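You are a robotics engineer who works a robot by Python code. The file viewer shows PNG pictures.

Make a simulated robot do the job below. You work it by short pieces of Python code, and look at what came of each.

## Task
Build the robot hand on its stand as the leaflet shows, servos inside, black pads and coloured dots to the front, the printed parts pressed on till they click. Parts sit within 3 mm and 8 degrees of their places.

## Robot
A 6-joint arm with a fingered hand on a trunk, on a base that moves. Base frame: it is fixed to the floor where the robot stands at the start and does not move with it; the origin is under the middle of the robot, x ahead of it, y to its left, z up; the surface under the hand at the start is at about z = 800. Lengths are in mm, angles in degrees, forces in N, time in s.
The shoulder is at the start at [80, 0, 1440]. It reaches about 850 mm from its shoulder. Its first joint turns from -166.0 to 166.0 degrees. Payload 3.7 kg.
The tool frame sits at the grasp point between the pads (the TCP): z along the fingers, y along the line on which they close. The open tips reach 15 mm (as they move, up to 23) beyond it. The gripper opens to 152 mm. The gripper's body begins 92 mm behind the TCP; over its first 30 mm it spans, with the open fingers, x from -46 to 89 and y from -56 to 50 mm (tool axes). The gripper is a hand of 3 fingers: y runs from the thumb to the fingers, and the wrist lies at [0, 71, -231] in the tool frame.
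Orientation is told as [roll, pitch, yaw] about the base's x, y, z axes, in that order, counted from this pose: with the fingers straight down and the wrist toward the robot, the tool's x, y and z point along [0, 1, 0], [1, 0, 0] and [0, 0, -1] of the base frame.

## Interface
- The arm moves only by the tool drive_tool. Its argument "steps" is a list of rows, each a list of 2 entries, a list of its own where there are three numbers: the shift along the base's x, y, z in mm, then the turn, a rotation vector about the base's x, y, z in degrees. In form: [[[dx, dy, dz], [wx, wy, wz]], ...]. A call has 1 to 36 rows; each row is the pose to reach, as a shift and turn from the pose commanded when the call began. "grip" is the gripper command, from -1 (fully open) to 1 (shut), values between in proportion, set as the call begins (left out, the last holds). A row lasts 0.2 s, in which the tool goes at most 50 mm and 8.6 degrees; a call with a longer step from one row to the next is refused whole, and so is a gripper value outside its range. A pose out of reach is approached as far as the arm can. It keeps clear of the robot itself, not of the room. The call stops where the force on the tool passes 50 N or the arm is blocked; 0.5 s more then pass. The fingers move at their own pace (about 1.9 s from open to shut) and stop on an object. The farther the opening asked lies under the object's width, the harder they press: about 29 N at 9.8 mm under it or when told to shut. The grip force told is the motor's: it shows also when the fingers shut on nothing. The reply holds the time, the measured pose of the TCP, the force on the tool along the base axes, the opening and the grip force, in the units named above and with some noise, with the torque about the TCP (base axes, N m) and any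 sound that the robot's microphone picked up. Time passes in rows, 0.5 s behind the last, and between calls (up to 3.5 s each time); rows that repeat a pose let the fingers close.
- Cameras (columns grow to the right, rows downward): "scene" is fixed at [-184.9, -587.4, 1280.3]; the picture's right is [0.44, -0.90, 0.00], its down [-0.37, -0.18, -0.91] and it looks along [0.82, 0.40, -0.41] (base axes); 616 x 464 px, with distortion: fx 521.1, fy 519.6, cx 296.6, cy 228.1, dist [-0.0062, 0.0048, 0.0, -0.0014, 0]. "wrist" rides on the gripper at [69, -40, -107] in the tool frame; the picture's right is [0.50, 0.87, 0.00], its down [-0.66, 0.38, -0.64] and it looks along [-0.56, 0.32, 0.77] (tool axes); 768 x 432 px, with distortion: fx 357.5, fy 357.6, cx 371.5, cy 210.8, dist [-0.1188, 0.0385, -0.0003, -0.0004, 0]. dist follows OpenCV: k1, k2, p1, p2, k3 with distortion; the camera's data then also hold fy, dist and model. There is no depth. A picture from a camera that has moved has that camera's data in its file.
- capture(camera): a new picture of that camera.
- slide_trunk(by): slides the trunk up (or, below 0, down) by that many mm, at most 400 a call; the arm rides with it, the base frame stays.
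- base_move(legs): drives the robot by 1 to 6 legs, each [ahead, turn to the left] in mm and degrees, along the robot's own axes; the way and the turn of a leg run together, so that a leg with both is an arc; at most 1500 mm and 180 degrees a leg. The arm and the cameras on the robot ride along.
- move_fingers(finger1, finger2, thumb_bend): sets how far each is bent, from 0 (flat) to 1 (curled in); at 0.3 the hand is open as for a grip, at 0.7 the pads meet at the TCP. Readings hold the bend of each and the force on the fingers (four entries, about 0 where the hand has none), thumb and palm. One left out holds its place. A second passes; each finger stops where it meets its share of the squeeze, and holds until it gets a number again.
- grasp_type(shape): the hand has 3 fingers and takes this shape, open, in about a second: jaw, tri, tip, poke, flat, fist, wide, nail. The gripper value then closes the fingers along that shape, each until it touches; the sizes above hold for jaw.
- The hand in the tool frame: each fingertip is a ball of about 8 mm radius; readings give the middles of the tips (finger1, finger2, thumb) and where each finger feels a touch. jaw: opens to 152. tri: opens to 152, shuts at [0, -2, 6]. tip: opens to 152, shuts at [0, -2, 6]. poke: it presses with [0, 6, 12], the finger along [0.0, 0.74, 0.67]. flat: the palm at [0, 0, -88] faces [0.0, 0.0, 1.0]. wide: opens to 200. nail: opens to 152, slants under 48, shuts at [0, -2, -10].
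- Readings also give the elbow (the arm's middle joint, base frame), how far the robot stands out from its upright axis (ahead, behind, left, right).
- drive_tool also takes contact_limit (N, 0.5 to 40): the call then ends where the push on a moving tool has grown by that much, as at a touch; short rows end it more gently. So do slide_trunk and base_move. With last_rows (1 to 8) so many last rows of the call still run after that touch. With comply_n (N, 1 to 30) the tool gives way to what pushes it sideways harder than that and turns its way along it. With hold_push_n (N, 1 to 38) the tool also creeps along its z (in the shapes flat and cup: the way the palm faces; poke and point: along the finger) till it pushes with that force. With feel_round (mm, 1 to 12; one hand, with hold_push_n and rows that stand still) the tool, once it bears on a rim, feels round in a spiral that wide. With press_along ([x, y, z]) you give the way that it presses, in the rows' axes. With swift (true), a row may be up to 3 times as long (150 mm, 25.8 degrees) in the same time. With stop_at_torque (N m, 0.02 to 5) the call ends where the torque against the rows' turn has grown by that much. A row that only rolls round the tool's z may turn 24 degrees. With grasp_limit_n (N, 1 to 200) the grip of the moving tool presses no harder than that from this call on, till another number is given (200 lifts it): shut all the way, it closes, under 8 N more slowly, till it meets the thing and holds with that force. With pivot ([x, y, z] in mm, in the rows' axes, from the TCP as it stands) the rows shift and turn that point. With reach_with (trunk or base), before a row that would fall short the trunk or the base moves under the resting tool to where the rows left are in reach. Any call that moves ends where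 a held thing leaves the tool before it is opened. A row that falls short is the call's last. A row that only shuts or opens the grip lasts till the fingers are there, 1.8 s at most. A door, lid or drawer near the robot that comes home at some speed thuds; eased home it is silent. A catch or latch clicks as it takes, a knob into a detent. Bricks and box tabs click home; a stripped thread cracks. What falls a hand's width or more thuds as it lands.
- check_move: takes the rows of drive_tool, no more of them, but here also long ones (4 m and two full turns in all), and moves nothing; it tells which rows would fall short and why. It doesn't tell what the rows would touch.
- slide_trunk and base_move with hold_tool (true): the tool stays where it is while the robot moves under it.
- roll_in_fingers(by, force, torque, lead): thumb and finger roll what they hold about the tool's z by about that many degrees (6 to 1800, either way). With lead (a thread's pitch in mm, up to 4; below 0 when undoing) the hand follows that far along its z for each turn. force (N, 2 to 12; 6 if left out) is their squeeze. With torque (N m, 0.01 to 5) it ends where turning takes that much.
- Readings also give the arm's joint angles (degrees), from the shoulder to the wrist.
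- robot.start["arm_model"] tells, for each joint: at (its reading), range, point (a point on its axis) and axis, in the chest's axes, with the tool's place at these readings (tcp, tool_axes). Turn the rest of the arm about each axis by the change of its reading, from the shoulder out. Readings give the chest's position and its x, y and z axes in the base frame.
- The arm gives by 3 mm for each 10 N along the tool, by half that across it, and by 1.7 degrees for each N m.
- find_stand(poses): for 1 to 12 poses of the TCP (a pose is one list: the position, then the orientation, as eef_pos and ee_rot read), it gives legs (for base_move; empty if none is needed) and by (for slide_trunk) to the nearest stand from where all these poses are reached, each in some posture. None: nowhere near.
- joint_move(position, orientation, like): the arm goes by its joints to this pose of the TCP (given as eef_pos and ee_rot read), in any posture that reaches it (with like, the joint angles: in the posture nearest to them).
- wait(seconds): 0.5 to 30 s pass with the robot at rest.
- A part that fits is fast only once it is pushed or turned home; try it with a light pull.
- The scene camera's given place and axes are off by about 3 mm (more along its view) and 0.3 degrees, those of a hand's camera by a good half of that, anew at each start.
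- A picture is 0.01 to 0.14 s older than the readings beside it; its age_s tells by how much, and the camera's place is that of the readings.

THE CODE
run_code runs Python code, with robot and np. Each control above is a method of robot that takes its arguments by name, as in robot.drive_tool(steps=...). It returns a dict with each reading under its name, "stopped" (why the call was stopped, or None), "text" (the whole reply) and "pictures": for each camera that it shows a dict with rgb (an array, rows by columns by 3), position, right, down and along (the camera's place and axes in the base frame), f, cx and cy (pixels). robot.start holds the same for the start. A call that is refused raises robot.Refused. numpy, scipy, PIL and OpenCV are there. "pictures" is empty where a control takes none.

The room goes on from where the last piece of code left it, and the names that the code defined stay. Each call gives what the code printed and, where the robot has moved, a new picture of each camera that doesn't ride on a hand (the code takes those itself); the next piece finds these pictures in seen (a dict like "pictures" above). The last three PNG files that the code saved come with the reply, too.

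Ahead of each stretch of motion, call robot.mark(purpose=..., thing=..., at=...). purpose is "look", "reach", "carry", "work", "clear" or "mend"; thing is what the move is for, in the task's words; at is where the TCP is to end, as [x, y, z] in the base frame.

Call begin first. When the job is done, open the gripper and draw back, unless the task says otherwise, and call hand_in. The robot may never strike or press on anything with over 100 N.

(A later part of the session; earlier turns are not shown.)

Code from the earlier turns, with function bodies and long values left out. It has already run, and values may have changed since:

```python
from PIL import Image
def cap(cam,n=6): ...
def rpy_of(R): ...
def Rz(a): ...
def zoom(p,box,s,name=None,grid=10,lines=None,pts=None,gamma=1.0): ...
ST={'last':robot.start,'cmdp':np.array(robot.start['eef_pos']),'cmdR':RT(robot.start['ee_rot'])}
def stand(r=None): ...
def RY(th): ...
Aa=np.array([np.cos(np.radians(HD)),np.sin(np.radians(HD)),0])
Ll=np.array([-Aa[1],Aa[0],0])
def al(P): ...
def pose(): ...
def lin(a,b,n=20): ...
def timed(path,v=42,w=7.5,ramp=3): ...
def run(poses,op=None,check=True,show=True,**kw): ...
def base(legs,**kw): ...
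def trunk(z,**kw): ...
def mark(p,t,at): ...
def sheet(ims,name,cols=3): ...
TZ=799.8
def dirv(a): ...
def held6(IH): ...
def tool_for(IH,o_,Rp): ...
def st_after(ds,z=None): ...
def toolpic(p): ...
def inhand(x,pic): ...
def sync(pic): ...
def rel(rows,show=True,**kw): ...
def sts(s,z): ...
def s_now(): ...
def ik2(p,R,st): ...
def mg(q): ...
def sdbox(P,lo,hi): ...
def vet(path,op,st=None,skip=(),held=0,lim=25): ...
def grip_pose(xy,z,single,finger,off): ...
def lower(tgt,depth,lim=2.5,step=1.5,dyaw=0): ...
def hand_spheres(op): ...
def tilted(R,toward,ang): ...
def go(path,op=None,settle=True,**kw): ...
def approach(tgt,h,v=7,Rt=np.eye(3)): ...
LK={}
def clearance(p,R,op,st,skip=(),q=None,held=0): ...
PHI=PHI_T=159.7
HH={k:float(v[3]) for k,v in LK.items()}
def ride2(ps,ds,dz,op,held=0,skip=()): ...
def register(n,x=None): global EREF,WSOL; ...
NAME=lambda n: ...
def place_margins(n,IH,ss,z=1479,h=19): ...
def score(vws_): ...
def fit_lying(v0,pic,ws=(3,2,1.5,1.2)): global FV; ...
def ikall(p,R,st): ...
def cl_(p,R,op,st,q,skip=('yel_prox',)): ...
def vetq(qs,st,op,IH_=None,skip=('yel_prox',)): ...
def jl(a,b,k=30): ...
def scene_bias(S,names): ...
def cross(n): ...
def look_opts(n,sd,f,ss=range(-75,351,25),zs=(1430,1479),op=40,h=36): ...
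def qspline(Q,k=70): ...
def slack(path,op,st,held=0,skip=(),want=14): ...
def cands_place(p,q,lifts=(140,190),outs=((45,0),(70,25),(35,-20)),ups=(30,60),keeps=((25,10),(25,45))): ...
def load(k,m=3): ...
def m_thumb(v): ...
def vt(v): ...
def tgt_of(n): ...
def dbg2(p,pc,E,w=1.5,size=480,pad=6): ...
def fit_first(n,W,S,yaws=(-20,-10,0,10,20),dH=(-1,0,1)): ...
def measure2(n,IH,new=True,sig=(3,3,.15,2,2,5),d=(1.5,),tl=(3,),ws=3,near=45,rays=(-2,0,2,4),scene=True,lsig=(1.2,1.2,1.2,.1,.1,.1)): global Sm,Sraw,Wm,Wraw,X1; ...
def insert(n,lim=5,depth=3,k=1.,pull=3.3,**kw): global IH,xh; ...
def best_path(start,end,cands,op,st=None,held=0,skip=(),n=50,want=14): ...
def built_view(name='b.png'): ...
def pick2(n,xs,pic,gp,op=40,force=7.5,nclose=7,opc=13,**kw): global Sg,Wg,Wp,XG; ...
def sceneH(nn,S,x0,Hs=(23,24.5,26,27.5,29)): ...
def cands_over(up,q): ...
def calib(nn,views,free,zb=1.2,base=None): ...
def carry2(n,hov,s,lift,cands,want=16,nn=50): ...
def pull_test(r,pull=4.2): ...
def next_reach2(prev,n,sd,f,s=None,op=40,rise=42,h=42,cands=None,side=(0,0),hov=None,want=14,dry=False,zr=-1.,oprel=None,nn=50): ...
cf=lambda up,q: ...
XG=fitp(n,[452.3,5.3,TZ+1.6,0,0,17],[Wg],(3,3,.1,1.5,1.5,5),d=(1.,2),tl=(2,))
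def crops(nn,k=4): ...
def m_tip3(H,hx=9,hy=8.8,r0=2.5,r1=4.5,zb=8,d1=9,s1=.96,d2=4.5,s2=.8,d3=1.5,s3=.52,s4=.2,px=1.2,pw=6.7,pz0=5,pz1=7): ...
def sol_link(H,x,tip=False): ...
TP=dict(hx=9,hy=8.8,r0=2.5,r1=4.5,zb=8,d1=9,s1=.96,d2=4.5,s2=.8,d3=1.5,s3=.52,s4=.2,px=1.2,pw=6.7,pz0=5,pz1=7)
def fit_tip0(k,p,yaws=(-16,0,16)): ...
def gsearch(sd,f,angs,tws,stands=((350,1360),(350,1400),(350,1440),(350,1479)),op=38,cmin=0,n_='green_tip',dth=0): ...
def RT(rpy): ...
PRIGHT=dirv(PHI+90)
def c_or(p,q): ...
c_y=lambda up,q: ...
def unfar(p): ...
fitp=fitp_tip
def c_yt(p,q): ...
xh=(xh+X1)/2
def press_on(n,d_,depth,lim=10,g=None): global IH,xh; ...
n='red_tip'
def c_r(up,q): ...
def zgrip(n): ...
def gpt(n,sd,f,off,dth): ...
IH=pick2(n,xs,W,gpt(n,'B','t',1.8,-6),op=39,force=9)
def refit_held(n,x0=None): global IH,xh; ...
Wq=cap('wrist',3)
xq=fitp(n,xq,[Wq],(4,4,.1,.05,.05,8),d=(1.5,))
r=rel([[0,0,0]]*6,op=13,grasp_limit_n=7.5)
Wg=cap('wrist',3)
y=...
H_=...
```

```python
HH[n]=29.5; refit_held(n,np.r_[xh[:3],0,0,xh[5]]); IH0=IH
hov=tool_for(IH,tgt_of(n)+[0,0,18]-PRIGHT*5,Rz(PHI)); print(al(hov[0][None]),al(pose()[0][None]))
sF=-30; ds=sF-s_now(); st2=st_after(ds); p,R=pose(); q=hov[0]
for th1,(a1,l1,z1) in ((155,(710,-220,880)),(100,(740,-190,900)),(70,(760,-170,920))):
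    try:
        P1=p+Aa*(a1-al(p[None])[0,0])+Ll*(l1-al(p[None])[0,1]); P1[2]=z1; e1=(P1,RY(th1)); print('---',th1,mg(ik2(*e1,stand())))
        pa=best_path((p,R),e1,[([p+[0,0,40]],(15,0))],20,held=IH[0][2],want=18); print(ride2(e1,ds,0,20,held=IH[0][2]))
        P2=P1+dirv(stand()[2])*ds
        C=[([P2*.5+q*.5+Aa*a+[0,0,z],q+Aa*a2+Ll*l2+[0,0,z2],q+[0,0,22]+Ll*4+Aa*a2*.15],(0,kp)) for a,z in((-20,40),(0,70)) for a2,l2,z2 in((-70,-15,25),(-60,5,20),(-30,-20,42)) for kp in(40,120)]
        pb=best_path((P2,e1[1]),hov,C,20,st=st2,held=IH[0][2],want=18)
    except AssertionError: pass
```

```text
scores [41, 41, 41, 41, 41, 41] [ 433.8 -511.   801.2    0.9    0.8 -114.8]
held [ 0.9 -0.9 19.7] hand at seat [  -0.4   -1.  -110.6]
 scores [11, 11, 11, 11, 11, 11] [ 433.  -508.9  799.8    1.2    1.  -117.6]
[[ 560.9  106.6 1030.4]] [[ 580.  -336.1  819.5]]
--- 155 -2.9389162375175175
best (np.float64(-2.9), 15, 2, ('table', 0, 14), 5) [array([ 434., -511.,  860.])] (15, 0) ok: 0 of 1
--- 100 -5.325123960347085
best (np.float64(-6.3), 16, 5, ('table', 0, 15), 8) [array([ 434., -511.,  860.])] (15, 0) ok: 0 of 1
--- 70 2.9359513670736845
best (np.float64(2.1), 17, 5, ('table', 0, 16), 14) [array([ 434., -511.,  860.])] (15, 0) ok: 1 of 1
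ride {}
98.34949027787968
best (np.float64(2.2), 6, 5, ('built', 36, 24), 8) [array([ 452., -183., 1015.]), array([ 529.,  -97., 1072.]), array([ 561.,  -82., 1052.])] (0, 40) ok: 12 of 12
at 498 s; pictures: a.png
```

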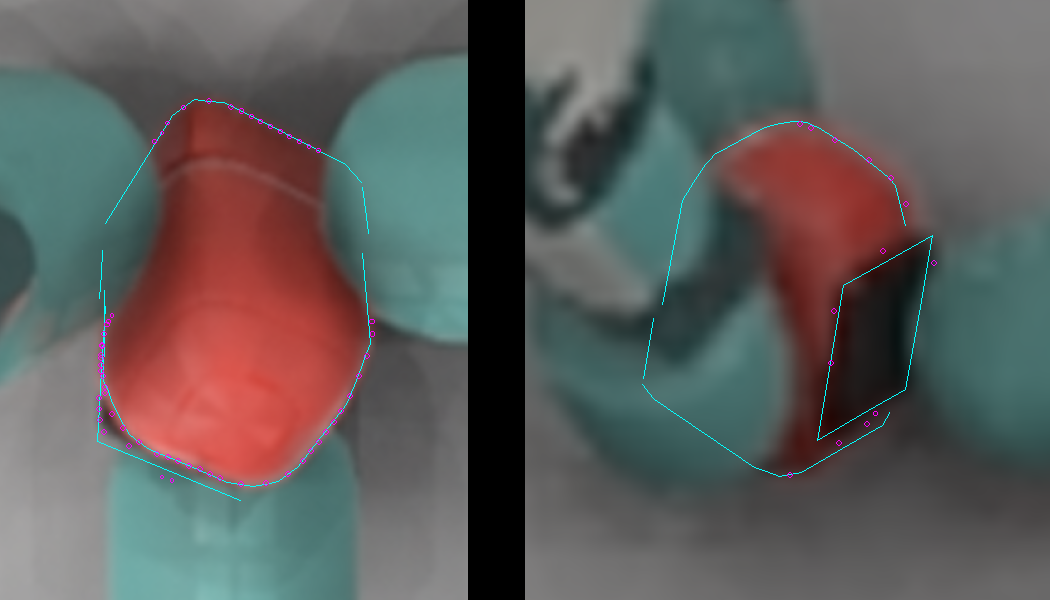

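```python
P1=p+Aa*(775-580)+Ll*(-135+336); P1[2]=915; e1=(P1,tilted(RY(70),-45,7)); print(mg(ik2(*e1,stand())))
pa=best_path((p,R),e1,[([p+[0,0,z]],(15,0)) for z in(30,45)],20,held=IH[0][2],want=18); assert ride2(e1,ds,0,20,held=IH[0][2])>25
def c_rt(P2,q): return [([P2*.5+q*.5+Aa*a+[0,0,z],q+Aa*a2+Ll*l2+[0,0,z2],q+[0,0,22]+Ll*4+Aa*a2*.15],(0,kp)) for a,z in((-20,30),(-40,20),(0,60)) for a2,l2,z2 in((-70,-15,25),(-60,5,20),(-30,-20,42)) for kp in(0,40)]
P2=P1+dirv(stand()[2])*ds; pb=best_path((P2,e1[1]),hov,c_rt(P2,q),20,st=st2,held=IH[0][2],want=18); m_=vet(pb,20,st=st2,held=IH[0][2]); assert m_[0]>3 and vet(pa,20)[0]>3
mark('carry',NAME(n),hov[0]-[0,0,18]); go(pa,settle=False,w=7.5); base([[ds,0]])
pb=best_path(pose(),hov,c_rt(pose()[0],q),20,held=IH[0][2],want=18); vet(pb,20,held=IH[0][2]); go(pb,w=7.5)
xh,IH=measure2(n,IH,near=35,tl=(2,),sig=(3,3,.15,1.5,1.5,5),scene=True); print(ST['last']['eef_pos'],ST['last']['fingertips'])
```

```text
9.531512597130657
best (np.float64(7.9), 17, 5, ('table', 0, 16), 14) [array([ 434., -511.,  850.])] (15, 0) ok: 2 of 2
ride {}
best (np.float64(6.7), 2, 3, ('built', 35, 20), 8) [array([ 465., -169., 1003.]), array([ 529.,  -97., 1072.]), array([ 561.,  -82., 1052.])] (0, 0) ok: 18 of 18
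vet: joint margin 7, largest joint step 3, {'built': 5}
vet: joint margin 8, largest joint step 5, {'table': 11}
t 502.2 pos [684.7, -388.2, 914.0] rot [6.4, -3.1, -110.0] F [-0.5, -0.3, -0.3] T [0.02, 0.0, 0.0] w 19.5 gf 5.1 ff [4.8, 4.2, 0.0, 0.1, 2.9, 0.1] stop None
   >> ['touch: [[10.2, 6.5, 6.4], [-9.1, 7.3, 5.4], [0.1, -9.2, 4.9]]', "joints allow a turn about the tool's z of: [100.0, -20.0]"]
t 504.9 pos [406.4, -264.4, 916.5] rot [6.6, -3.1, -109.6] F [0.3, -0.6, 0.0] T [0.05, 0.01, -0.01] w 18.9 gf 5.1 ff [4.7, 4.5, 0.1, 0.0, 2.9, 0.0] stop None
   >> ['touch: [[9.8, 6.9, 5.8], [-8.8, 6.8, 6.2], [1.1, -9.4, 5.3]]']
stand [  23.5    0.5  -23.3 1478.4] [21.4, 0.3, -23.4] [534.0, 268.0, 304.0, 304.0]
best (np.float64(6.4), 2, 3, ('built', 35, 20), 8) [array([ 466., -169., 1003.]), array([ 529.,  -97., 1072.]), array([ 561.,  -82., 1052.])] (0, 0) ok: 18 of 18
vet: joint margin 6, largest joint step 3, {'built': 5}
t 507.8 pos [564.2, -89.2, 1028.5] rot [-0.3, -1.2, -110.4] F [0.2, 0.5, -0.5] T [0.0, -0.02, 0.02] w 18.4 gf 5.1 ff [4.9, 4.2, 0.1, 0.0, 2.8, 0.1] stop None
   >> ['touch: [[10.0, 6.9, 6.1], [-9.3, 8.4, 6.5], [0.7, -8.9, 6.4]]', "joints allow a turn about the tool's z of: [60.0, -20.0]"]
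fit [(482, 0.3)]
 cam shift [-0.09  2.8  -1.16 -0.4   0.17  0.19]
 wrist only [ 567.1  -86.7 1008.5    0.1   -1.3  164.7] [ 3.7  5.4 15.7]
 along ray [(-0.4, 44, 12), (-0.3, 44, 12), (-0.5, 43, 12), (-0.5, 42, 12)]
 both       [ 566.9  -86.7 1008.1    0.4   -1.8  164.6]
 off target [ 3.6  5.4 15.4] yaw 4.9 in hand [ 2.1 -1.  20. ]
[564.2, -89.2, 1028.5] [[14.8, 9.0, 6.7], [-15.4, 8.8, 5.7], [0.3, -15.4, 6.7]]
at 508 s; pictures: scene, fit.png
```

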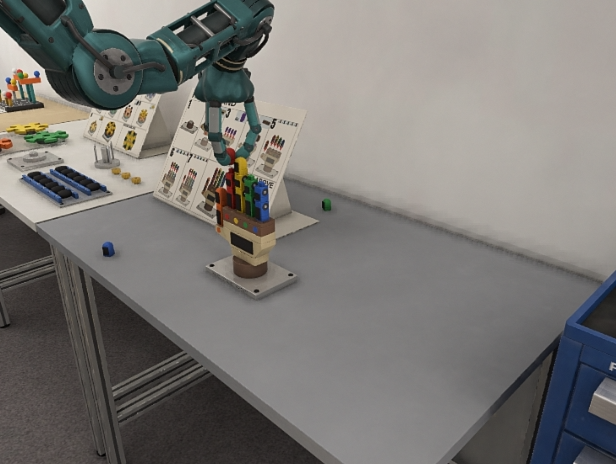

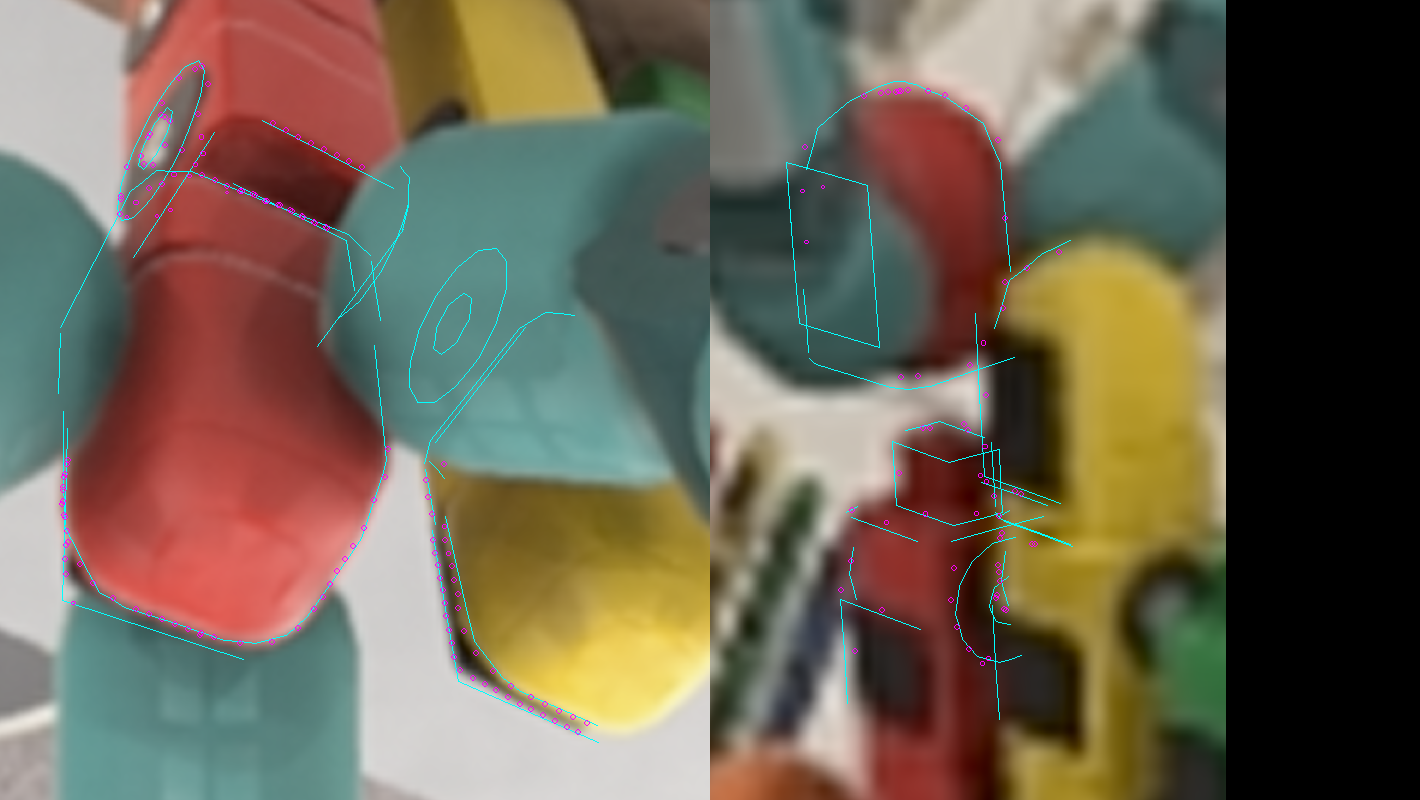

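```python
t=tool_for(IH,tgt_of(n)+[0,0,10.5],Rz(PHI)); print(rpy_of(t[1]),vet(lin(pose(),t,3),20))
r=approach(tgt_of(n),10.5); print(r['stopped'],r['force'],r['finger forces'],r['touch'])
xh,IH=measure2(n,IH,near=35,tl=(2,),sig=(3,3,.15,1.5,1.5,5),scene=True); print(ST['last']['eef_pos'])
```

```text
vet: joint margin 13, largest joint step 1, {'built': 0}
[  -1.8   -2.6 -115. ] (np.float64(12.900983196326166), np.float64(-0.48725039895903777), np.float64(1.274769946372885))
None [-0.1, -0.6, -0.3] [4.7, 3.5, 0.1, 0.0, 2.7, 0.0] [[9.8, 6.8, 6.0], [-8.9, 9.0, 4.9], [0.7, -8.7, 5.9]]
fit [(588, 0.38)]
 cam shift [-0.59  1.8  -1.67 -0.3   0.06  0.12]
 wrist only [ 562.7  -92.3 1004.1   -1.6    0.4  158.6] [-0.6 -0.2 11.3]
 along ray [(-0.2, 45, 10), (-0.2, 45, 10), (-0.4, 44, 10), (-0.4, 44, 10)]
 both       [ 562.6  -92.3 1003.8   -1.5    0.3  158.5]
 off target [-0.7 -0.2 11.1] yaw -1.2 in hand [ 1.9 -0.2 20.2]
[561.5, -93.6, 1025.2]
at 509 s; pictures: scene, fit.png
```

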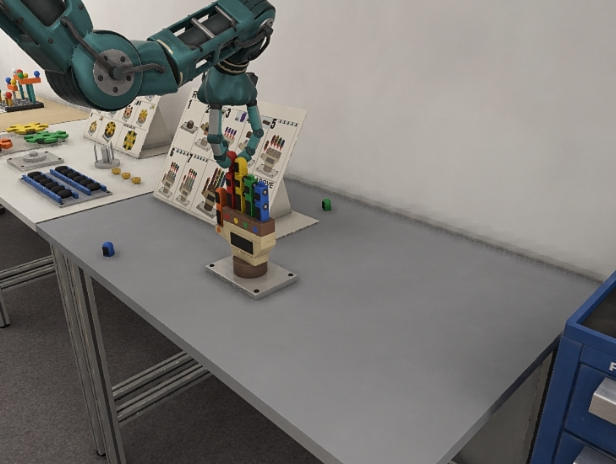

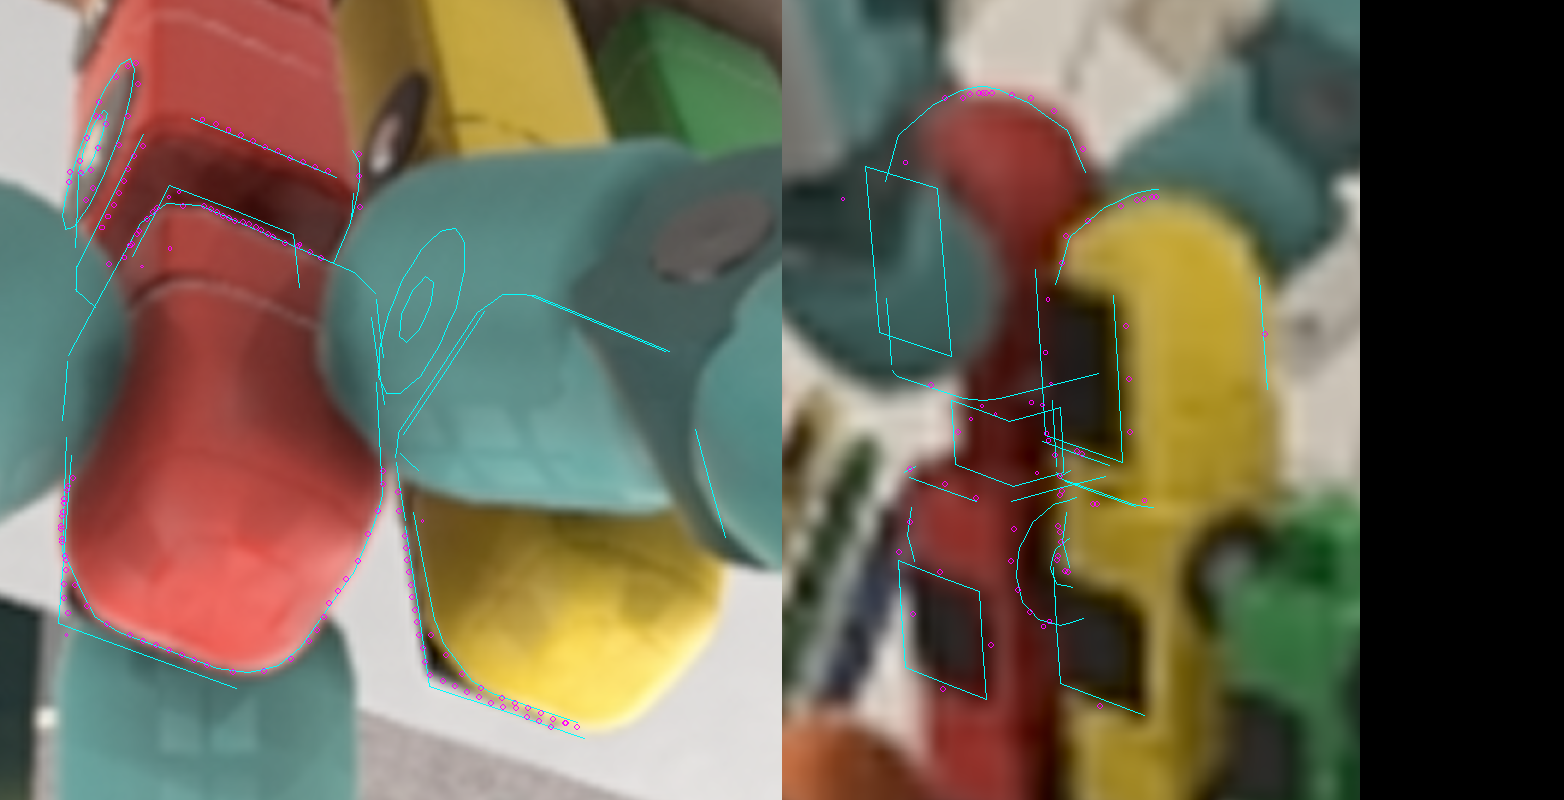

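```python
t=tgt_of(n); mark('work',NAME(n),pose()[0]+t-xh[:3])
got,r=lower(np.r_[xh[:2]+(t[:2]-xh[:2])*.6,t[2]],3,lim=5)
if 'snap' in r['text']: print(pull_test(r,4.5))
xh,IH=measure2(n,IH,sig=(3,3,.7,1.5,1.5,5),near=35,tl=(2,))
```

```text
t 511.3 pos [562.4, -93.1, 1018.0] rot [-2.0, -1.9, -115.5] F [1.0, 0.2, 0.6] T [-0.02, 0.01, 0.0] w 20.4 gf 8.0 ff [6.7, 5.6, 0.1, 0.1, 4.6, 0.1] stop stopped in row 8: the force on the tool changed by as much as was asked; the commanded pose now lies on the row's line, as far along as the tool got
   >> ['touch: [[10.3, 6.2, 5.1], [-9.2, 8.2, 5.5], [1.0, -8.2, 6.0]]', "joints allow a turn about the tool's z of: [60.0, -30.0]", "stopped in row 8: the force on the tool changed by as much as was asked; the commanded pose now lies on the row's line, as far along as the tool got"]
below rim by -3.9
fit [(571, 0.37)]
 cam shift [ 0.23  1.64 -1.79 -0.07 -0.02  0.13]
 wrist only [563.4 -92.  998.5   1.6  -0.2 160.4] [0.1 0.1 5.7]
 along ray [(-0.4, 48, 12), (-0.4, 48, 12), (-0.5, 48, 11), (-0.6, 48, 11)]
 both       [563.2 -92.  998.1   1.9  -0.6 160.2]
 off target [-0.1  0.2  5.4] yaw 0.5 in hand [ 2.  -0.9 19. ]
at 511 s; pictures: scene, fit.png
```

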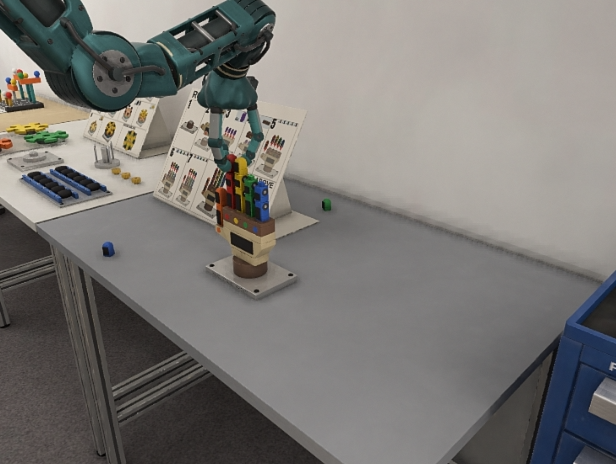

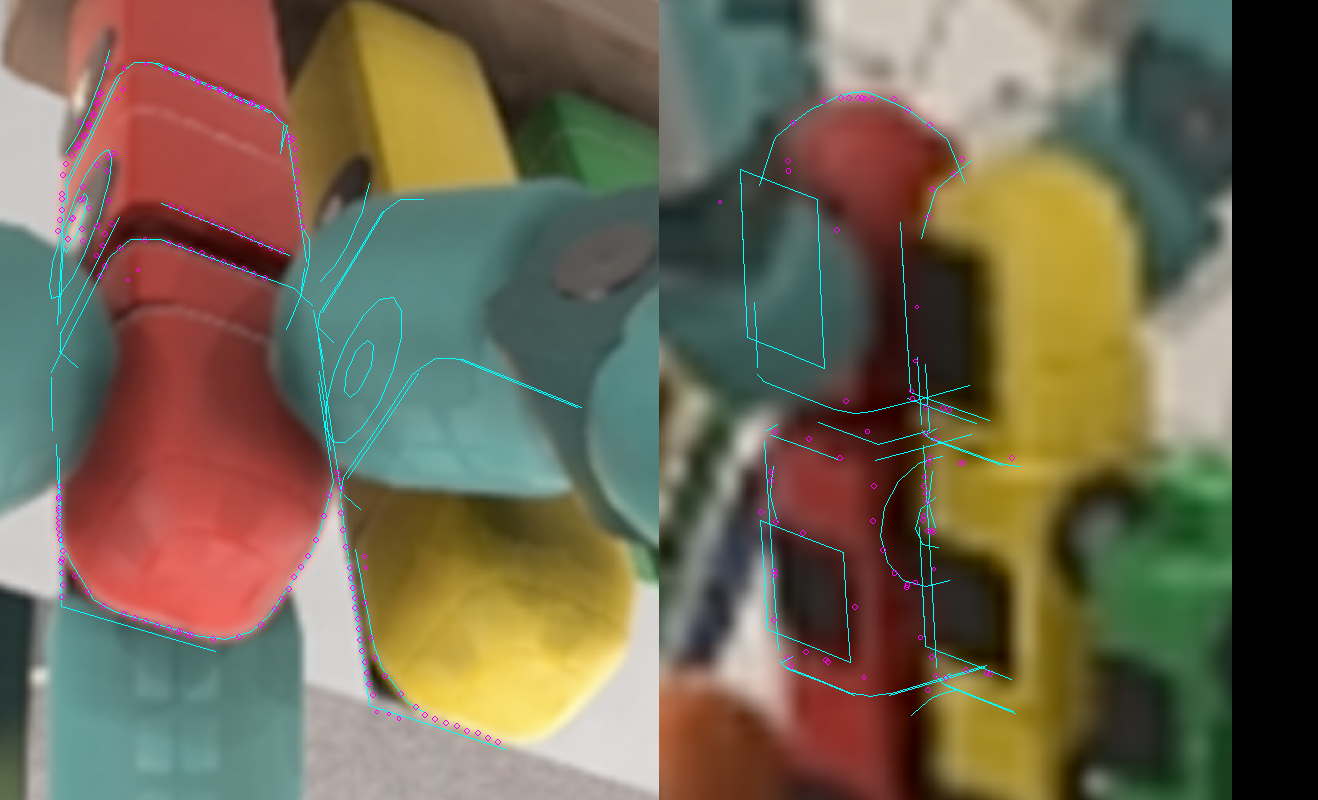

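```python
print(press_on(n,np.array([.3,0]),9.8,lim=14,g=9))
```

```text
t 513.4 pos [561.2, -92.5, 1011.8] rot [-1.6, -2.0, -115.5] F [-0.1, 0.6, 7.2] T [-0.03, 0.01, 0.01] w 20.6 gf 9.0 ff [9.4, 8.1, 0.0, 0.0, 6.6, 0.0] stop None
   >> ['touch: [[9.6, 7.1, 4.5], [-8.6, 8.7, 4.9], [0.8, -8.4, 4.9]]', "joints allow a turn about the tool's z of: [60.0, -30.0]", 'heard: snap']
went down 6.2000000000000455
t 515.3 pos [561.8, -92.6, 1012.5] rot [-1.9, -1.9, -115.5] F [-0.7, 0.0, -0.4] T [-0.03, -0.01, -0.01] w 20.1 gf 6.4 ff [7.0, 5.5, 0.0, 0.0, 2.7, 0.0] stop None
   >> ['mean force: [-0.07, -0.19, 0.77]', 'touch: [[9.5, 7.2, 4.9], [-9.2, 8.7, 5.0], [0.8, -9.0, 4.9]]', "joints allow a turn about the tool's z of: [60.0, -30.0]"]
pull force 0.77 rose 0.7
t 516.4 pos [562.4, -93.3, 1014.0] rot [-2.1, -1.9, -115.5] F [0.3, 0.0, -4.2] T [-0.02, -0.01, -0.01] w 19.4 gf 8.6 ff [7.9, 6.5, 0.0, 0.1, 4.7, 0.0] stop None
   >> ['mean force: [0.3, -0.29, -4.03]', 'touch: [[10.0, 6.5, 5.0], [-9.0, 8.2, 4.3], [0.6, -9.5, 4.5]]', "joints allow a turn about the tool's z of: [60.0, -30.0]"]
pull force -4.03
fit [(558, 0.42)]
 cam shift [-0.14  2.18 -1.45 -0.13  0.04  0.18]
 wrist only [563.4 -91.6 993.4   1.8   0.3 160.8] [0.  0.6 0.7]
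 along ray [(1.5, 43, 4), (-0.5, 43, 11), (-0.6, 43, 11), (-0.5, 43, 11)]
 both       [564.3 -91.7 992.9   1.5  -3.6 160.4]
 off target [1.  0.4 0.1] yaw 0.7 in hand [ 2.7 -1.5 19.6]
True
at 516 s; pictures: scene, fit.png
```

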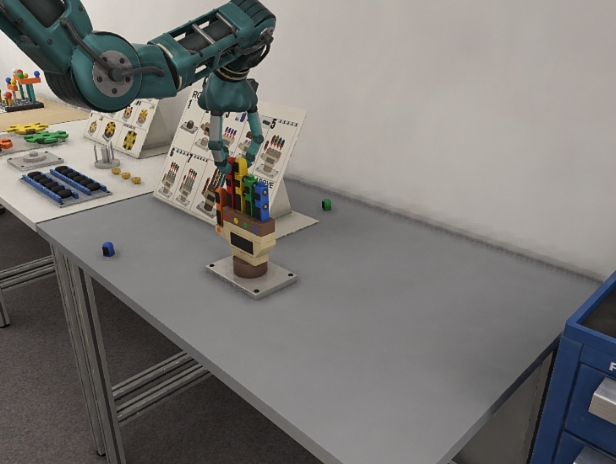

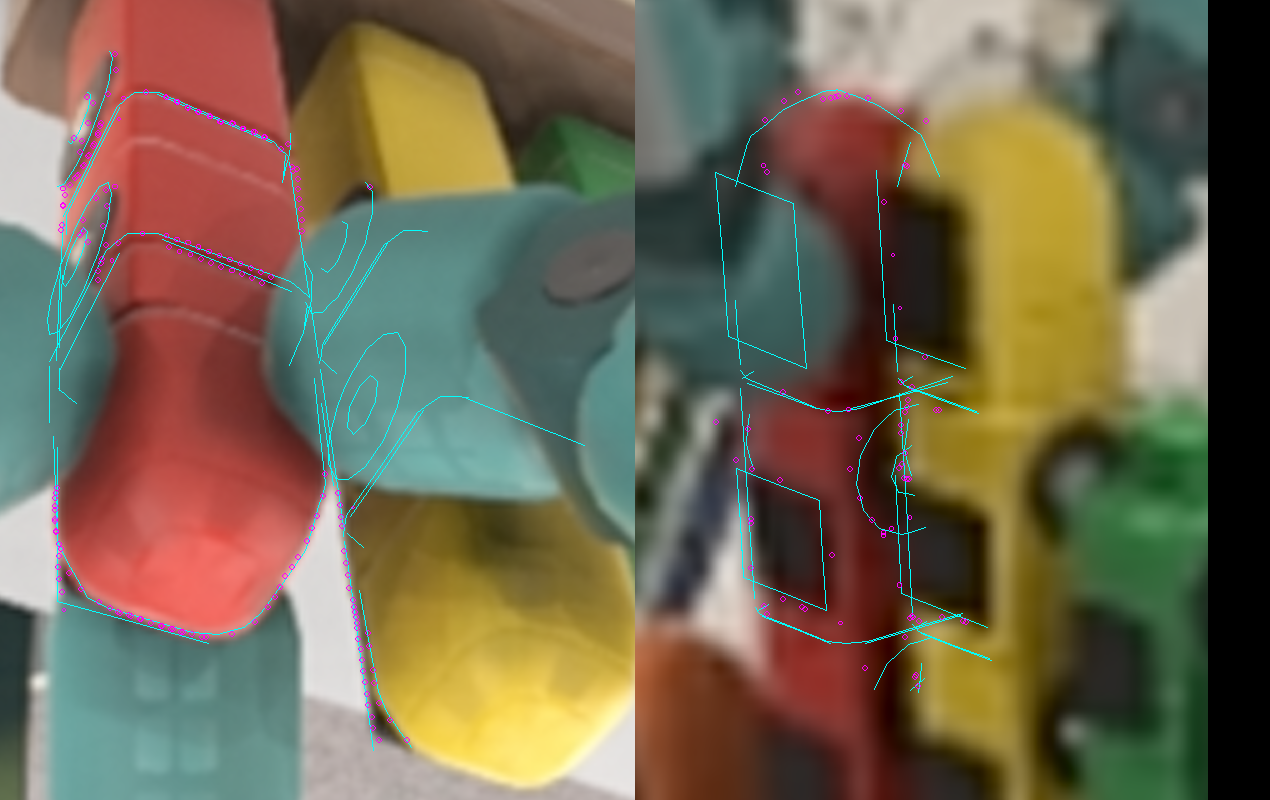

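```python
register('red_tip'); n='green_tip'; HH[n]=29.2; HH['blue_tip']=29.2
def TT(a,l,z): 
    o=al(np.array([[0,0,0.]]))[0]; return Aa*(a-o[0])+Ll*(l-o[1])+[0,0,z]
print(al(TT(908,186,800)[None]))
for ang in(8,10,12):
  for tw in(20,30):
    R=tilted(RY(LK[n][2]+300),-23.6+tw,ang); o=[]
    for z in(1479,1460,1440,1420):
        st=sts(350,z); m=99; c={}
        for dz in(0,18,38):
            P_=np.r_[LK[n][:2],819+dz]; q=ik2(P_,R,st); m=min(m,mg(q))
            if q is not None:
                for k,v in clearance(P_,R,39,st,(n,),q).items(): c[k]=min(c.get(k,999),v)
        o.append((z,round(m),round(c.get('wall',0)),round(c.get('leaf',0)),round(c.get('table',0))))
    print(ang,tw,o)
# set-down spots
for a_,l_ in((860,20),(820,0),(780,-40)):
    o=[]
    for th2 in(0,10,20,30):
        st=sts(350,1435); R1=tilted(RY(th2+90),6+th2+90-82,9); m1=min(mg(ik2(TT(a_,l_,819+dz),R1,st)) for dz in(0,25)); m2=min(mg(ik2(TT(a_,l_,819+dz),RY(th2),st)) for dz in(0,30))
        c=min(min(v for k,v in clearance(TT(a_,l_,819),R_,39,st,(n,),ik2(TT(a_,l_,819),R_,st)).items() if k!='table') for R_ in(R1,RY(th2),RY(th2+45)))
        o.append((th2,round(m1),round(m2),round(c)))
    print(a_,l_,o)
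```

```text
[[908. 186. 800.]]
8 20 [(1479, -99, 16, 31, 19), (1460, 10, 16, 24, 1), (1440, 22, 16, 20, 1), (1420, 31, 16, 19, 1)]
8 30 [(1479, -99, 15, 36, 18), (1460, 8, 15, 28, 0), (1440, 21, 15, 25, 0), (1420, 30, 15, 23, 0)]
10 20 [(1479, -99, 20, 27, 18), (1460, 15, 20, 22, 0), (1440, 26, 20, 20, 0), (1420, 34, 20, 19, 0)]
10 30 [(1479, -99, 19, 32, 17), (1460, 13, 19, 27, -1), (1440, 24, 19, 25, -1), (1420, 33, 19, 25, -1)]
12 20 [(1479, 4, 24, 22, -1), (1460, 19, 24, 20, -1), (1440, 29, 24, 19, -1), (1420, 36, 24, 19, -1)]
12 30 [(1479, -2, 23, 30, -1), (1460, 17, 23, 27, -1), (1440, 27, 23, 27, -1), (1420, 35, 23, 26, -1)]
860 20 [(0, 15, 12, 27), (10, 10, 22, 29), (20, 6, 23, 32), (30, 2, 24, 28)]
820 0 [(0, 11, 14, 46), (10, 5, 15, 47), (20, 0, 16, 49), (30, -3, 18, 50)]
780 -40 [(0, 4, 8, 53), (10, -1, 9, 55), (20, -5, 11, 56), (30, -9, 13, 55)]
at 516 s; pictures: none, as the robot has not moved
```

```python
LEAN=(1.5,8)
def gp_green(x,dz=22): 
    R=tilted(RY(x[5]+180+120-1),*LEAN); return np.r_[x[:2],TZ+dz]-R[:,2]*0+dirv(x[5])*1.0-dirv(LEAN[0])*6*np.sin(np.radians(LEAN[1])),R
g=gp_green(np.r_[LK[n][:2],TZ,0,0,LK[n][2]]); hovg=(g[0]+[0,0,38]-Aa*2,g[1]); print(al(hovg[0][None]))
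p,R=pose(); ds=350-s_now(); st2=st_after(ds); st3=st_after(ds,1445); upp=p+[0,0,40]+Ll*3
E1=(TT(865,25,1062)-dirv(stand()[2])*ds,tilted(RY(66),-10,8)); print(mg(ik2(*E1,stand())))
pa=best_path((upp,R),E1,[([upp+[0,0,m]+(E1[0]-upp)*[.25,.25,0]],(0,0)) for m in(4,9)],39,want=16); vet(pa,39)
print(ride2(E1,ds,-34,39))
E2=(E1[0]+dirv(stand()[2])*ds-[0,0,34],E1[1])
def c_g(p,q): return [([TT(a1,l1,z1),q+Ll*l2+Aa*a2+[0,0,z2]],(0,0)) for a1,l1,z1 in((885,60,950),(895,90,950),(890,75,920)) for a2,l2,z2 in((-3,-35,25),(-3,-15,35))]
pb=best_path(E2,hovg,c_g(E2[0],hovg[0]),39,st=st3,want=15); vet(pb,39,st=st3,lim=40)
vet([(p+[0,0,z]+Ll*3*min(1,z/5),R) for z in(0,5,10,20,40)],39)
```

```text
[[904.5 186.  859.8]]
3.4430015908702813
best (np.float64(3.4), 9, 1, ('built', 22, 16), 2) [array([ 542.,  -96., 1057.])] (0, 0) ok: 2 of 2
vet: joint margin 3, largest joint step 1, {'built': 12}
ride {'built': 21}
20.621113486756602
best (np.float64(4.2), 4, 2, ('wall', 33, 19), 6) [array([ 873., -215.,  950.]), array([ 900., -160.,  885.])] (0, 0) ok: 6 of 6
vet: joint margin 4, largest joint step 2, {'wall': 18, 'leaf': 30, 'green_tip': 19}
vet: joint margin 10, largest joint step 3, {'built': 3}
at 516 s; pictures: none, as the robot has not moved
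```

```python
E1=(E1[0],tilted(RY(64),-10,12))
pa=best_path((upp,R),E1,[([upp+[0,0,m]+(E1[0]-upp)*[.25,.25,0]],(0,0)) for m in(4,9)],39,want=16); assert vet(pa,39)[0]>4 and ride2(E1,ds,-34,39)>15
mark('clear',NAME('red_tip'),upp); sv=Ll*3
r=rel([[0,0,-1.2],[*sv[:2]*.5,-1.2],[*sv[:2],0]]+[[*sv[:2],v*40] for v in(.1,.32,.66,1)],op=39); assert not r['stopped']
mark('reach',NAME(n),hovg[0]); go(pa,settle=False,w=8); base([[ds,0]]); trunk(1445)
pb=best_path(pose(),hovg,c_g(pose()[0],hovg[0]),39,want=15); m_=vet(pb,39,lim=40); assert m_[1]>12; go(pb,w=8)
W=cap('wrist',3); S=cap('scene',12); Image.fromarray(W['rgb']).save('w.png')
res=[]
for dy in(-15,0,15):
    x=fitp(n,np.r_[LK[n][:2],TZ+1.4,0,0,LK[n][2]+dy],[W],(6,6,.1,.05,.05,12),d=(2,4,6)); res.append((score(FV)[0],x,FV))
_,xs,FV=max(res,key=lambda t:t[0]); dbg2(*FV[0],size=600,pad=20).save('a.png')
```

```text
best (np.float64(7.2), 10, 1, ('built', 22, 17), 2) [array([ 542.,  -96., 1057.])] (0, 0) ok: 2 of 2
vet: joint margin 7, largest joint step 1, {'built': 12}
ride {'built': 21}
t 518.3 pos [562.8, -91.6, 1054.4] rot [-2.0, -2.0, -115.5] F [0.6, -0.4, -0.6] T [-0.05, -0.02, 0.02] w 40.1 gf 0.1 ff [0.1, 0.1, 0.0, 0.0, 0.0, 0.1] stop None
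   >> ["joints allow a turn about the tool's z of: [60.0, -20.0]"]
t 519.7 pos [474.9, -116.2, 1063.4] rot [11.5, 3.2, -115.6] F [0.0, 0.7, -0.5] T [0.0, -0.03, 0.0] w 40.1 gf 0.2 ff [0.0, 0.0, 0.0, 0.1, 0.0, 0.0] stop None
   >> ["joints allow a turn about the tool's z of: [70.0, -10.0]"]
t 521.9 pos [826.0, -271.6, 1062.2] rot [11.4, 3.0, -115.9] F [0.3, 1.0, -0.3] T [0.01, 0.02, -0.01] w 40.1 gf 0.1 ff [0.1, 0.0, 0.0, 0.0, 0.0, 0.1] stop None
stand [ 375.4 -151.9  -23.6 1478.7] [370.3, -153.1, -23.5] [534.0, 268.0, 304.0, 304.0]
t 523.0 pos [823.4, -270.6, 1029.1] rot [11.6, 3.1, -116.0] F [-0.6, 0.7, 0.2] T [-0.03, 0.0, 0.03] w 40.1 gf 0.0 ff [0.0, 0.0, 0.0, 0.0, 0.1, 0.0] stop None
stand [ 371.2 -151.2  -23.6 1445.9]
best (np.float64(7.8), 6, 2, ('wall', 33, 21), 6) [array([ 873., -215.,  950.]), array([ 900., -160.,  885.])] (0, 0) ok: 6 of 6
vet: joint margin 8, largest joint step 2, {'wall': 18, 'leaf': 30, 'green_tip': 19}
t 525.3 pos [914.0, -126.4, 860.7] rot [7.6, 1.7, -98.8] F [0.4, 0.2, -0.4] T [0.02, 0.02, -0.01] w 40.1 gf 0.0 ff [0.0, 0.0, 0.0, 0.0, 0.0, 0.1] stop None
   >> ["joints allow a turn about the tool's z of: [70.0, -70.0]"]
 scores [39, 39, 39, 23, 19, 19] [ 917.9 -129.9  801.2   -0.     0.   137.3]
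 scores [39, 39, 39, 23, 23, 19] [ 917.9 -129.9  801.2   -0.     0.   137.4]
 scores [38, 37, 26, 18, 18, 15] [ 917.9 -129.9  801.2   -0.     0.   137.4]
at 525 s; pictures: scene, w.png, a.png
```

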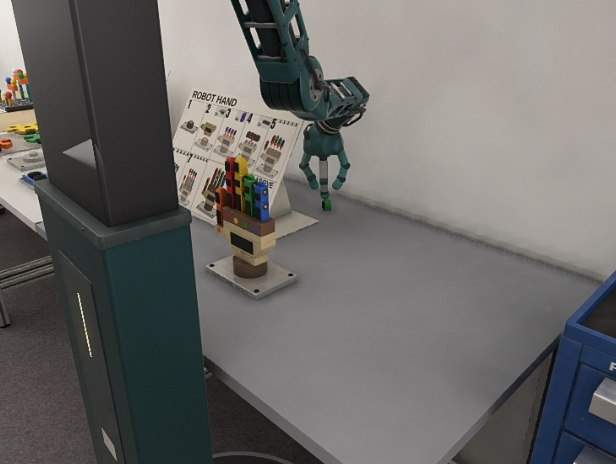

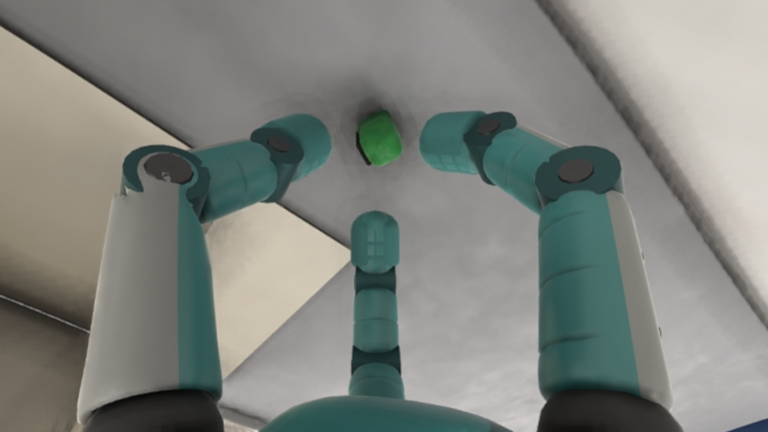

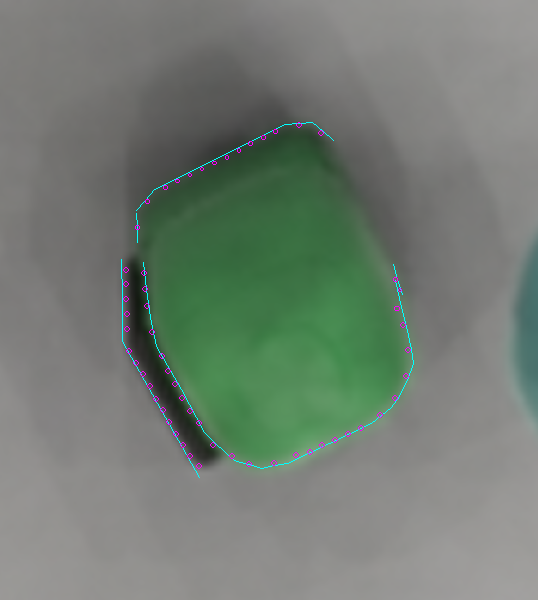

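```python
HH[n]=28.8; LK[n]=(xs[0],xs[1],xs[5],28.8); W0=W; xs0=xs.copy()
def gp_green(x,dz=22.5): 
    R=tilted(RY(x[5]+180+120),*LEAN); return np.r_[x[:2],TZ+dz]+dirv(x[5])*1.0-dirv(LEAN[0])*6*np.sin(np.radians(LEAN[1])),R
g=gp_green(xs); vet(lin(pose(),g,6),39,skip=(n,),lim=40)
IH=pick2(n,xs,W,gp_green,op=39,force=7.5)
xh=fitp(n,np.r_[XG[:2],TZ+1.4,0,0,XG[5]],[Wg],(4,4,.1,3,3,8),d=(1.5,),tl=(3,)); IH=inhand(xh,Wg); print(IH[0]); dbg2(*FV[0],size=600,pad=20).save('a.png')
```

```text
vet: joint margin 25, largest joint step 3, {'table': 4, 'wall': 13, 'leaf': 22}
vet: joint margin 25, largest joint step 2, {'table': 4, 'wall': 13, 'leaf': 22}
 scores [36, 36, 36, 36, 34, 32] [ 916.9 -130.   801.2   -0.     0.   138. ]
shift [ -0.3   0.4 -17.5]
t 529.4 pos [915.5, -131.0, 822.4] rot [7.9, 2.1, -101.7] F [-0.7, -0.4, -0.2] T [0.02, 0.01, 0.01] w 19.2 gf 7.8 ff [5.5, 5.8, 0.0, 0.0, 5.5, 0.0] stop None
   >> ['mean force: [-0.12, -0.09, 0.33]', 'touch: [[7.8, 4.5, 4.8], [-7.5, 3.7, 6.2], [0.2, -11.4, 5.4]]', "joints allow a turn about the tool's z of: [60.0, -30.0]"]
[[12.2, 8.3, 5.0], [-13.2, 7.6, 5.9], [0.4, -17.1, 5.2]] [0.67, 0.67, 0.65]
 scores [25, 25, 25, 24, 24, 23] [ 918.1 -133.3  801.2  -11.2   -3.1  142. ]
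held [ 0.6  3.1 21.7]
 scores [16, 14, 14, 14, 14, 13] [ 917.9 -133.2  801.2   -4.8    0.1  139.4]
[ 0.4  3.1 21.7]
at 529 s; pictures: scene, pick.png, a.png
```

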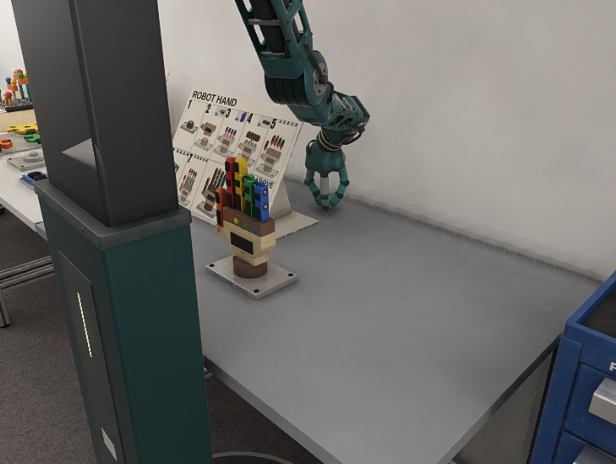

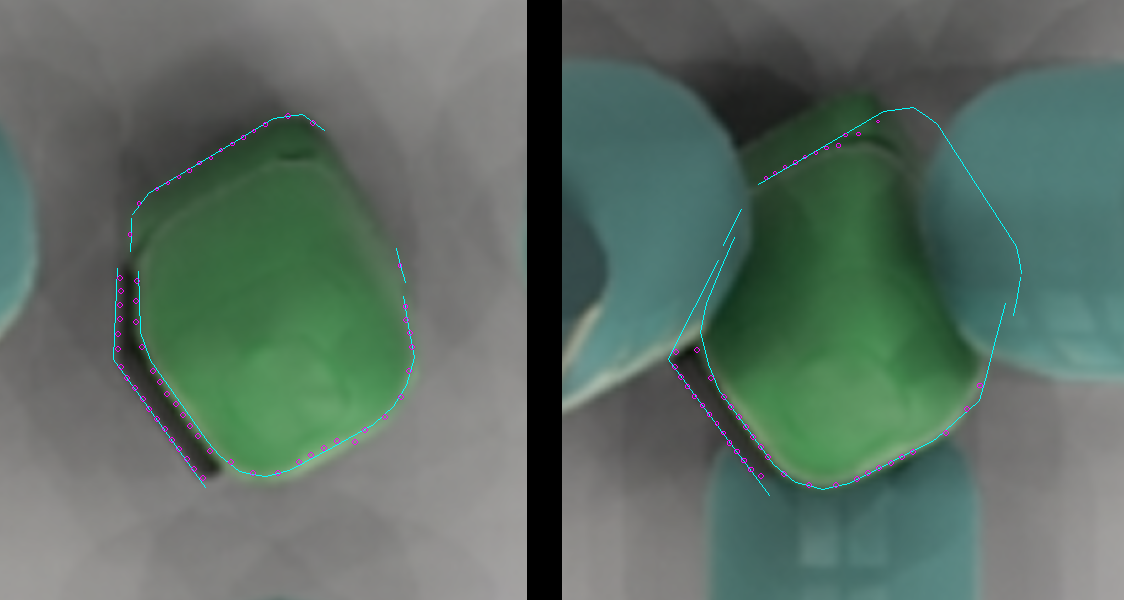

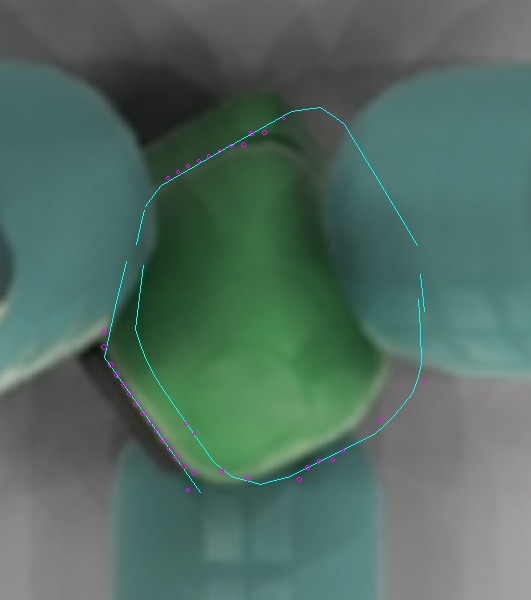

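```python
res=[]
for dx in(-1.5,0,1.5):
    for dy in(0,1.5,3):
        x=fitp(n,np.array([916.9+dx,-130+dy,801.2,0,0,138]),[Wg],(3,3,.1,1.5,1.5,6),verbose=False); res.append((score(FV)[0],x,FV))
res.sort(key=lambda t:-t[0]); print([(round(s),x) for s,x,_ in res[:3]]); _,xh,FV=res[0]; IH=inhand(xh,Wg); print(IH[0]); dbg2(*FV[0],size=600,pad=20).save('a.png')
sync(Wg); p,R=pose(); turn=5+150-xh[5]   # part yaw 155 gives the next grip thumb azimuth 5
Rs_=Rz(turn)@R; SP=TT(860,25,p[2]); print(turn,rpy_of(Rs_),[round(mg(ik2(SP+[0,0,dz],Rs_,stand()))) for dz in(0,30)])
pc_=best_path((p,R),(SP+[0,0,4],Rs_),[([p+[0,0,z]-Aa*2,SP+[0,0,z]],(15,10)) for z in(22,30)],20,held=IH[0][2],want=12); vet(pc_,20,held=IH[0][2],lim=40)
```

```text
[(25, array([ 918.4, -128.8,  801.2,    1. ,   -3.5,  139.5])), (24, array([ 918.4, -128.8,  801.2,    1. ,   -3.4,  139.5])), (20, array([ 919. , -129.4,  801.2,    3.7,   -0.4,  137.9]))]
[-0.  -1.3 21.8]
15.479881791570477 [  7.9   2.1 -86.2] [19, 14]
best (np.float64(16.6), 16, 2, ('wall', 0, 15), 5) [array([ 913., -130.,  845.]), array([ 819., -265.,  845.])] (15, 10) ok: 2 of 2
vet: joint margin 17, largest joint step 2, {'table': 3, 'wall': 15, 'leaf': 25}
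at 529 s; pictures: a.png
```

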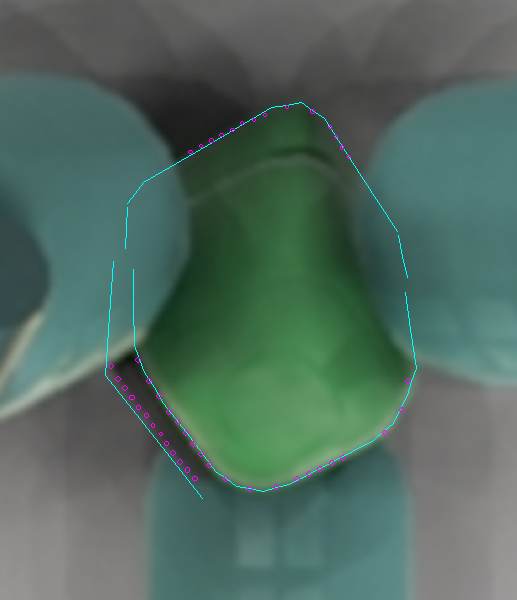

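```python
mark('carry',NAME(n),SP); go(pc_,settle=False,w=7.5)
r=rel([[0,0,-z] for z in(1.5,3,4.2,5.4,6.6,7.5)],contact_limit=2)
Wq=cap('wrist',3); x0=held6(IH); sync(Wq); x0=held6(IH); print(x0)
xq=fitp(n,x0,[Wq],(3,3,.3,1.5,1.5,6),d=(1.,)); dbg2(*FV[0],size=600,pad=20).save('a.png'); print(inhand(xq,Wq)[0])
```

```text
t 531.7 pos [818.2, -264.0, 826.9] rot [7.5, 2.0, -86.5] F [-0.3, 0.2, -0.5] T [-0.01, 0.02, -0.02] w 19.2 gf 7.9 ff [5.6, 5.8, 0.0, 0.1, 5.5, 0.0] stop None
   >> ['touch: [[8.2, 4.1, 4.7], [-8.3, 4.4, 6.2], [-0.7, -11.6, 4.6]]', "joints allow a turn about the tool's z of: [100.0, -240.0]"]
t 533.2 pos [819.4, -266.0, 823.3] rot [7.5, 2.0, -86.5] F [0.0, 0.3, 1.7] T [-0.01, 0.06, 0.02] w 19.2 gf 7.4 ff [5.7, 6.5, 0.1, 0.0, 5.9, 0.1] stop stopped in row 5: the force on the tool changed by as much as was asked; the commanded pose now lies on the row's line, as far along as the tool got
   >> ['touch: [[7.9, 5.2, 4.9], [-7.6, 4.1, 6.2], [0.3, -11.4, 4.5]]', "joints allow a turn about the tool's z of: [100.0, -240.0]", "stopped in row 5: the force on the tool changed by as much as was asked; the commanded pose now lies on the row's line, as far along as the tool got"]
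[ 822.3 -263.5  799.2    1.7   -2.7  154.7]
 scores [24, 23, 23, 23, 23] [ 822.4 -263.6  799.2    1.6   -2.7  154.2]
[ 0.1 -1.2 21.8]
at 533 s; pictures: scene, a.png
```

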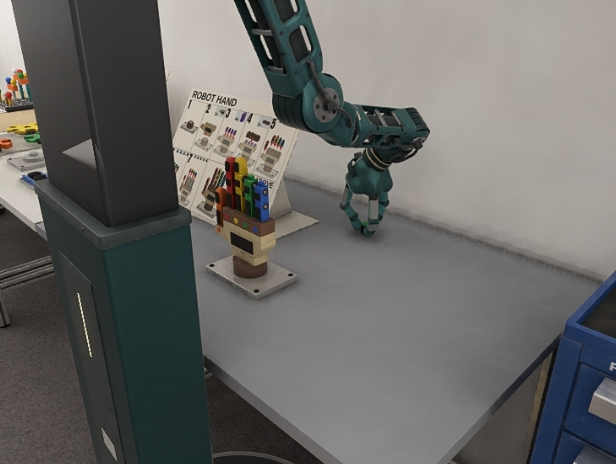

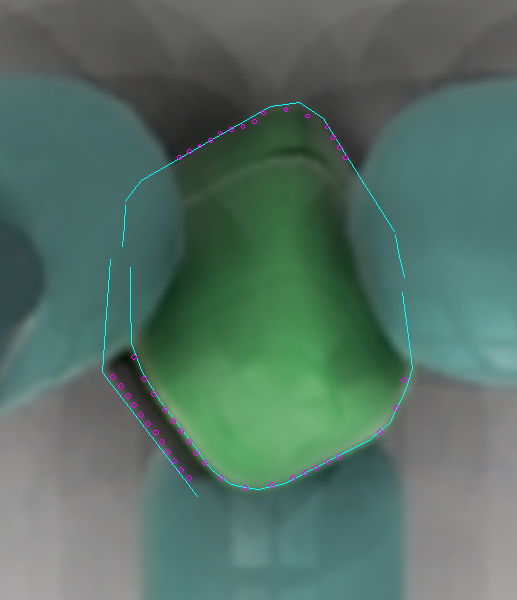

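```python
p,R=pose(); g=grip_pose(xq[:2],p[2]-2.6,xq[5]+90+1.5,'f1',1.3); print(g[0]-p,rpy_of(g[1]))
pth=lin((p,R),g,20); 
def cpart(ps):
    m=99
    for P_,R_ in ps:
        S_=hand_spheres(44); C_=S_[:,:3]@R_.T+P_; L=(C_-[*xq[:2],xq[2]])@Rz(xq[5]); m=min(m,(sdbox(L,[-9,-9,0],[10.5,9,29])-S_[:,3]).min())
    return m
print(cpart(pth)); m_=vet(pth,44,lim=40); assert m_[0]>5
mark('reach',NAME(n),g[0])
r=run([(p,R)]*2+timed(pth,w=8,ramp=2)+[g],op=44,show=True)
W=cap('wrist',3); S=cap('scene',12); zt=toolpic(W)[0][2]-(ST['last']['eef_pos'][2]-800.7)+.4; print(toolpic(W)[0],zt)
xs=fitp(n,np.r_[xq[:2],zt,0,0,xq[5]],[W],(4,4,.1,.05,.05,8),d=(1.5,3)); Iq=inhand(xs,W); print(Iq[0],rpy_of(tool_for(Iq,tgt_of(n),Rz(PHI))[1])); dbg2(*FV[0],size=600,pad=20).save('a.png')
```

```text
[ 3.4  3.3 -2.6] [   0.     0.  -174.3]
7.099411062683835
vet: joint margin 21, largest joint step 7, {'table': 2, 'wall': 30}
t 537.6 pos [822.1, -259.7, 819.1] rot [-0.1, 0.4, -174.0] F [0.3, 1.1, 0.7] T [0.02, 0.03, 0.02] w 45.0 gf 0.2 ff [0.1, 0.1, 0.1, 0.0, 0.0, 0.0] stop None
   >> ["joints allow a turn about the tool's z of: [10.0, -330.0]"]
[ 824.5 -260.1  820.9] 802.8774729735958
 scores [46, 46, 46, 42, 40, 40] [ 822.2 -264.1  802.9   -0.     0.   153.6]
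[ 3.8  2.8 18. ] [  -0.1    0.3 -167.9]
at 538 s; pictures: scene, a.png
```

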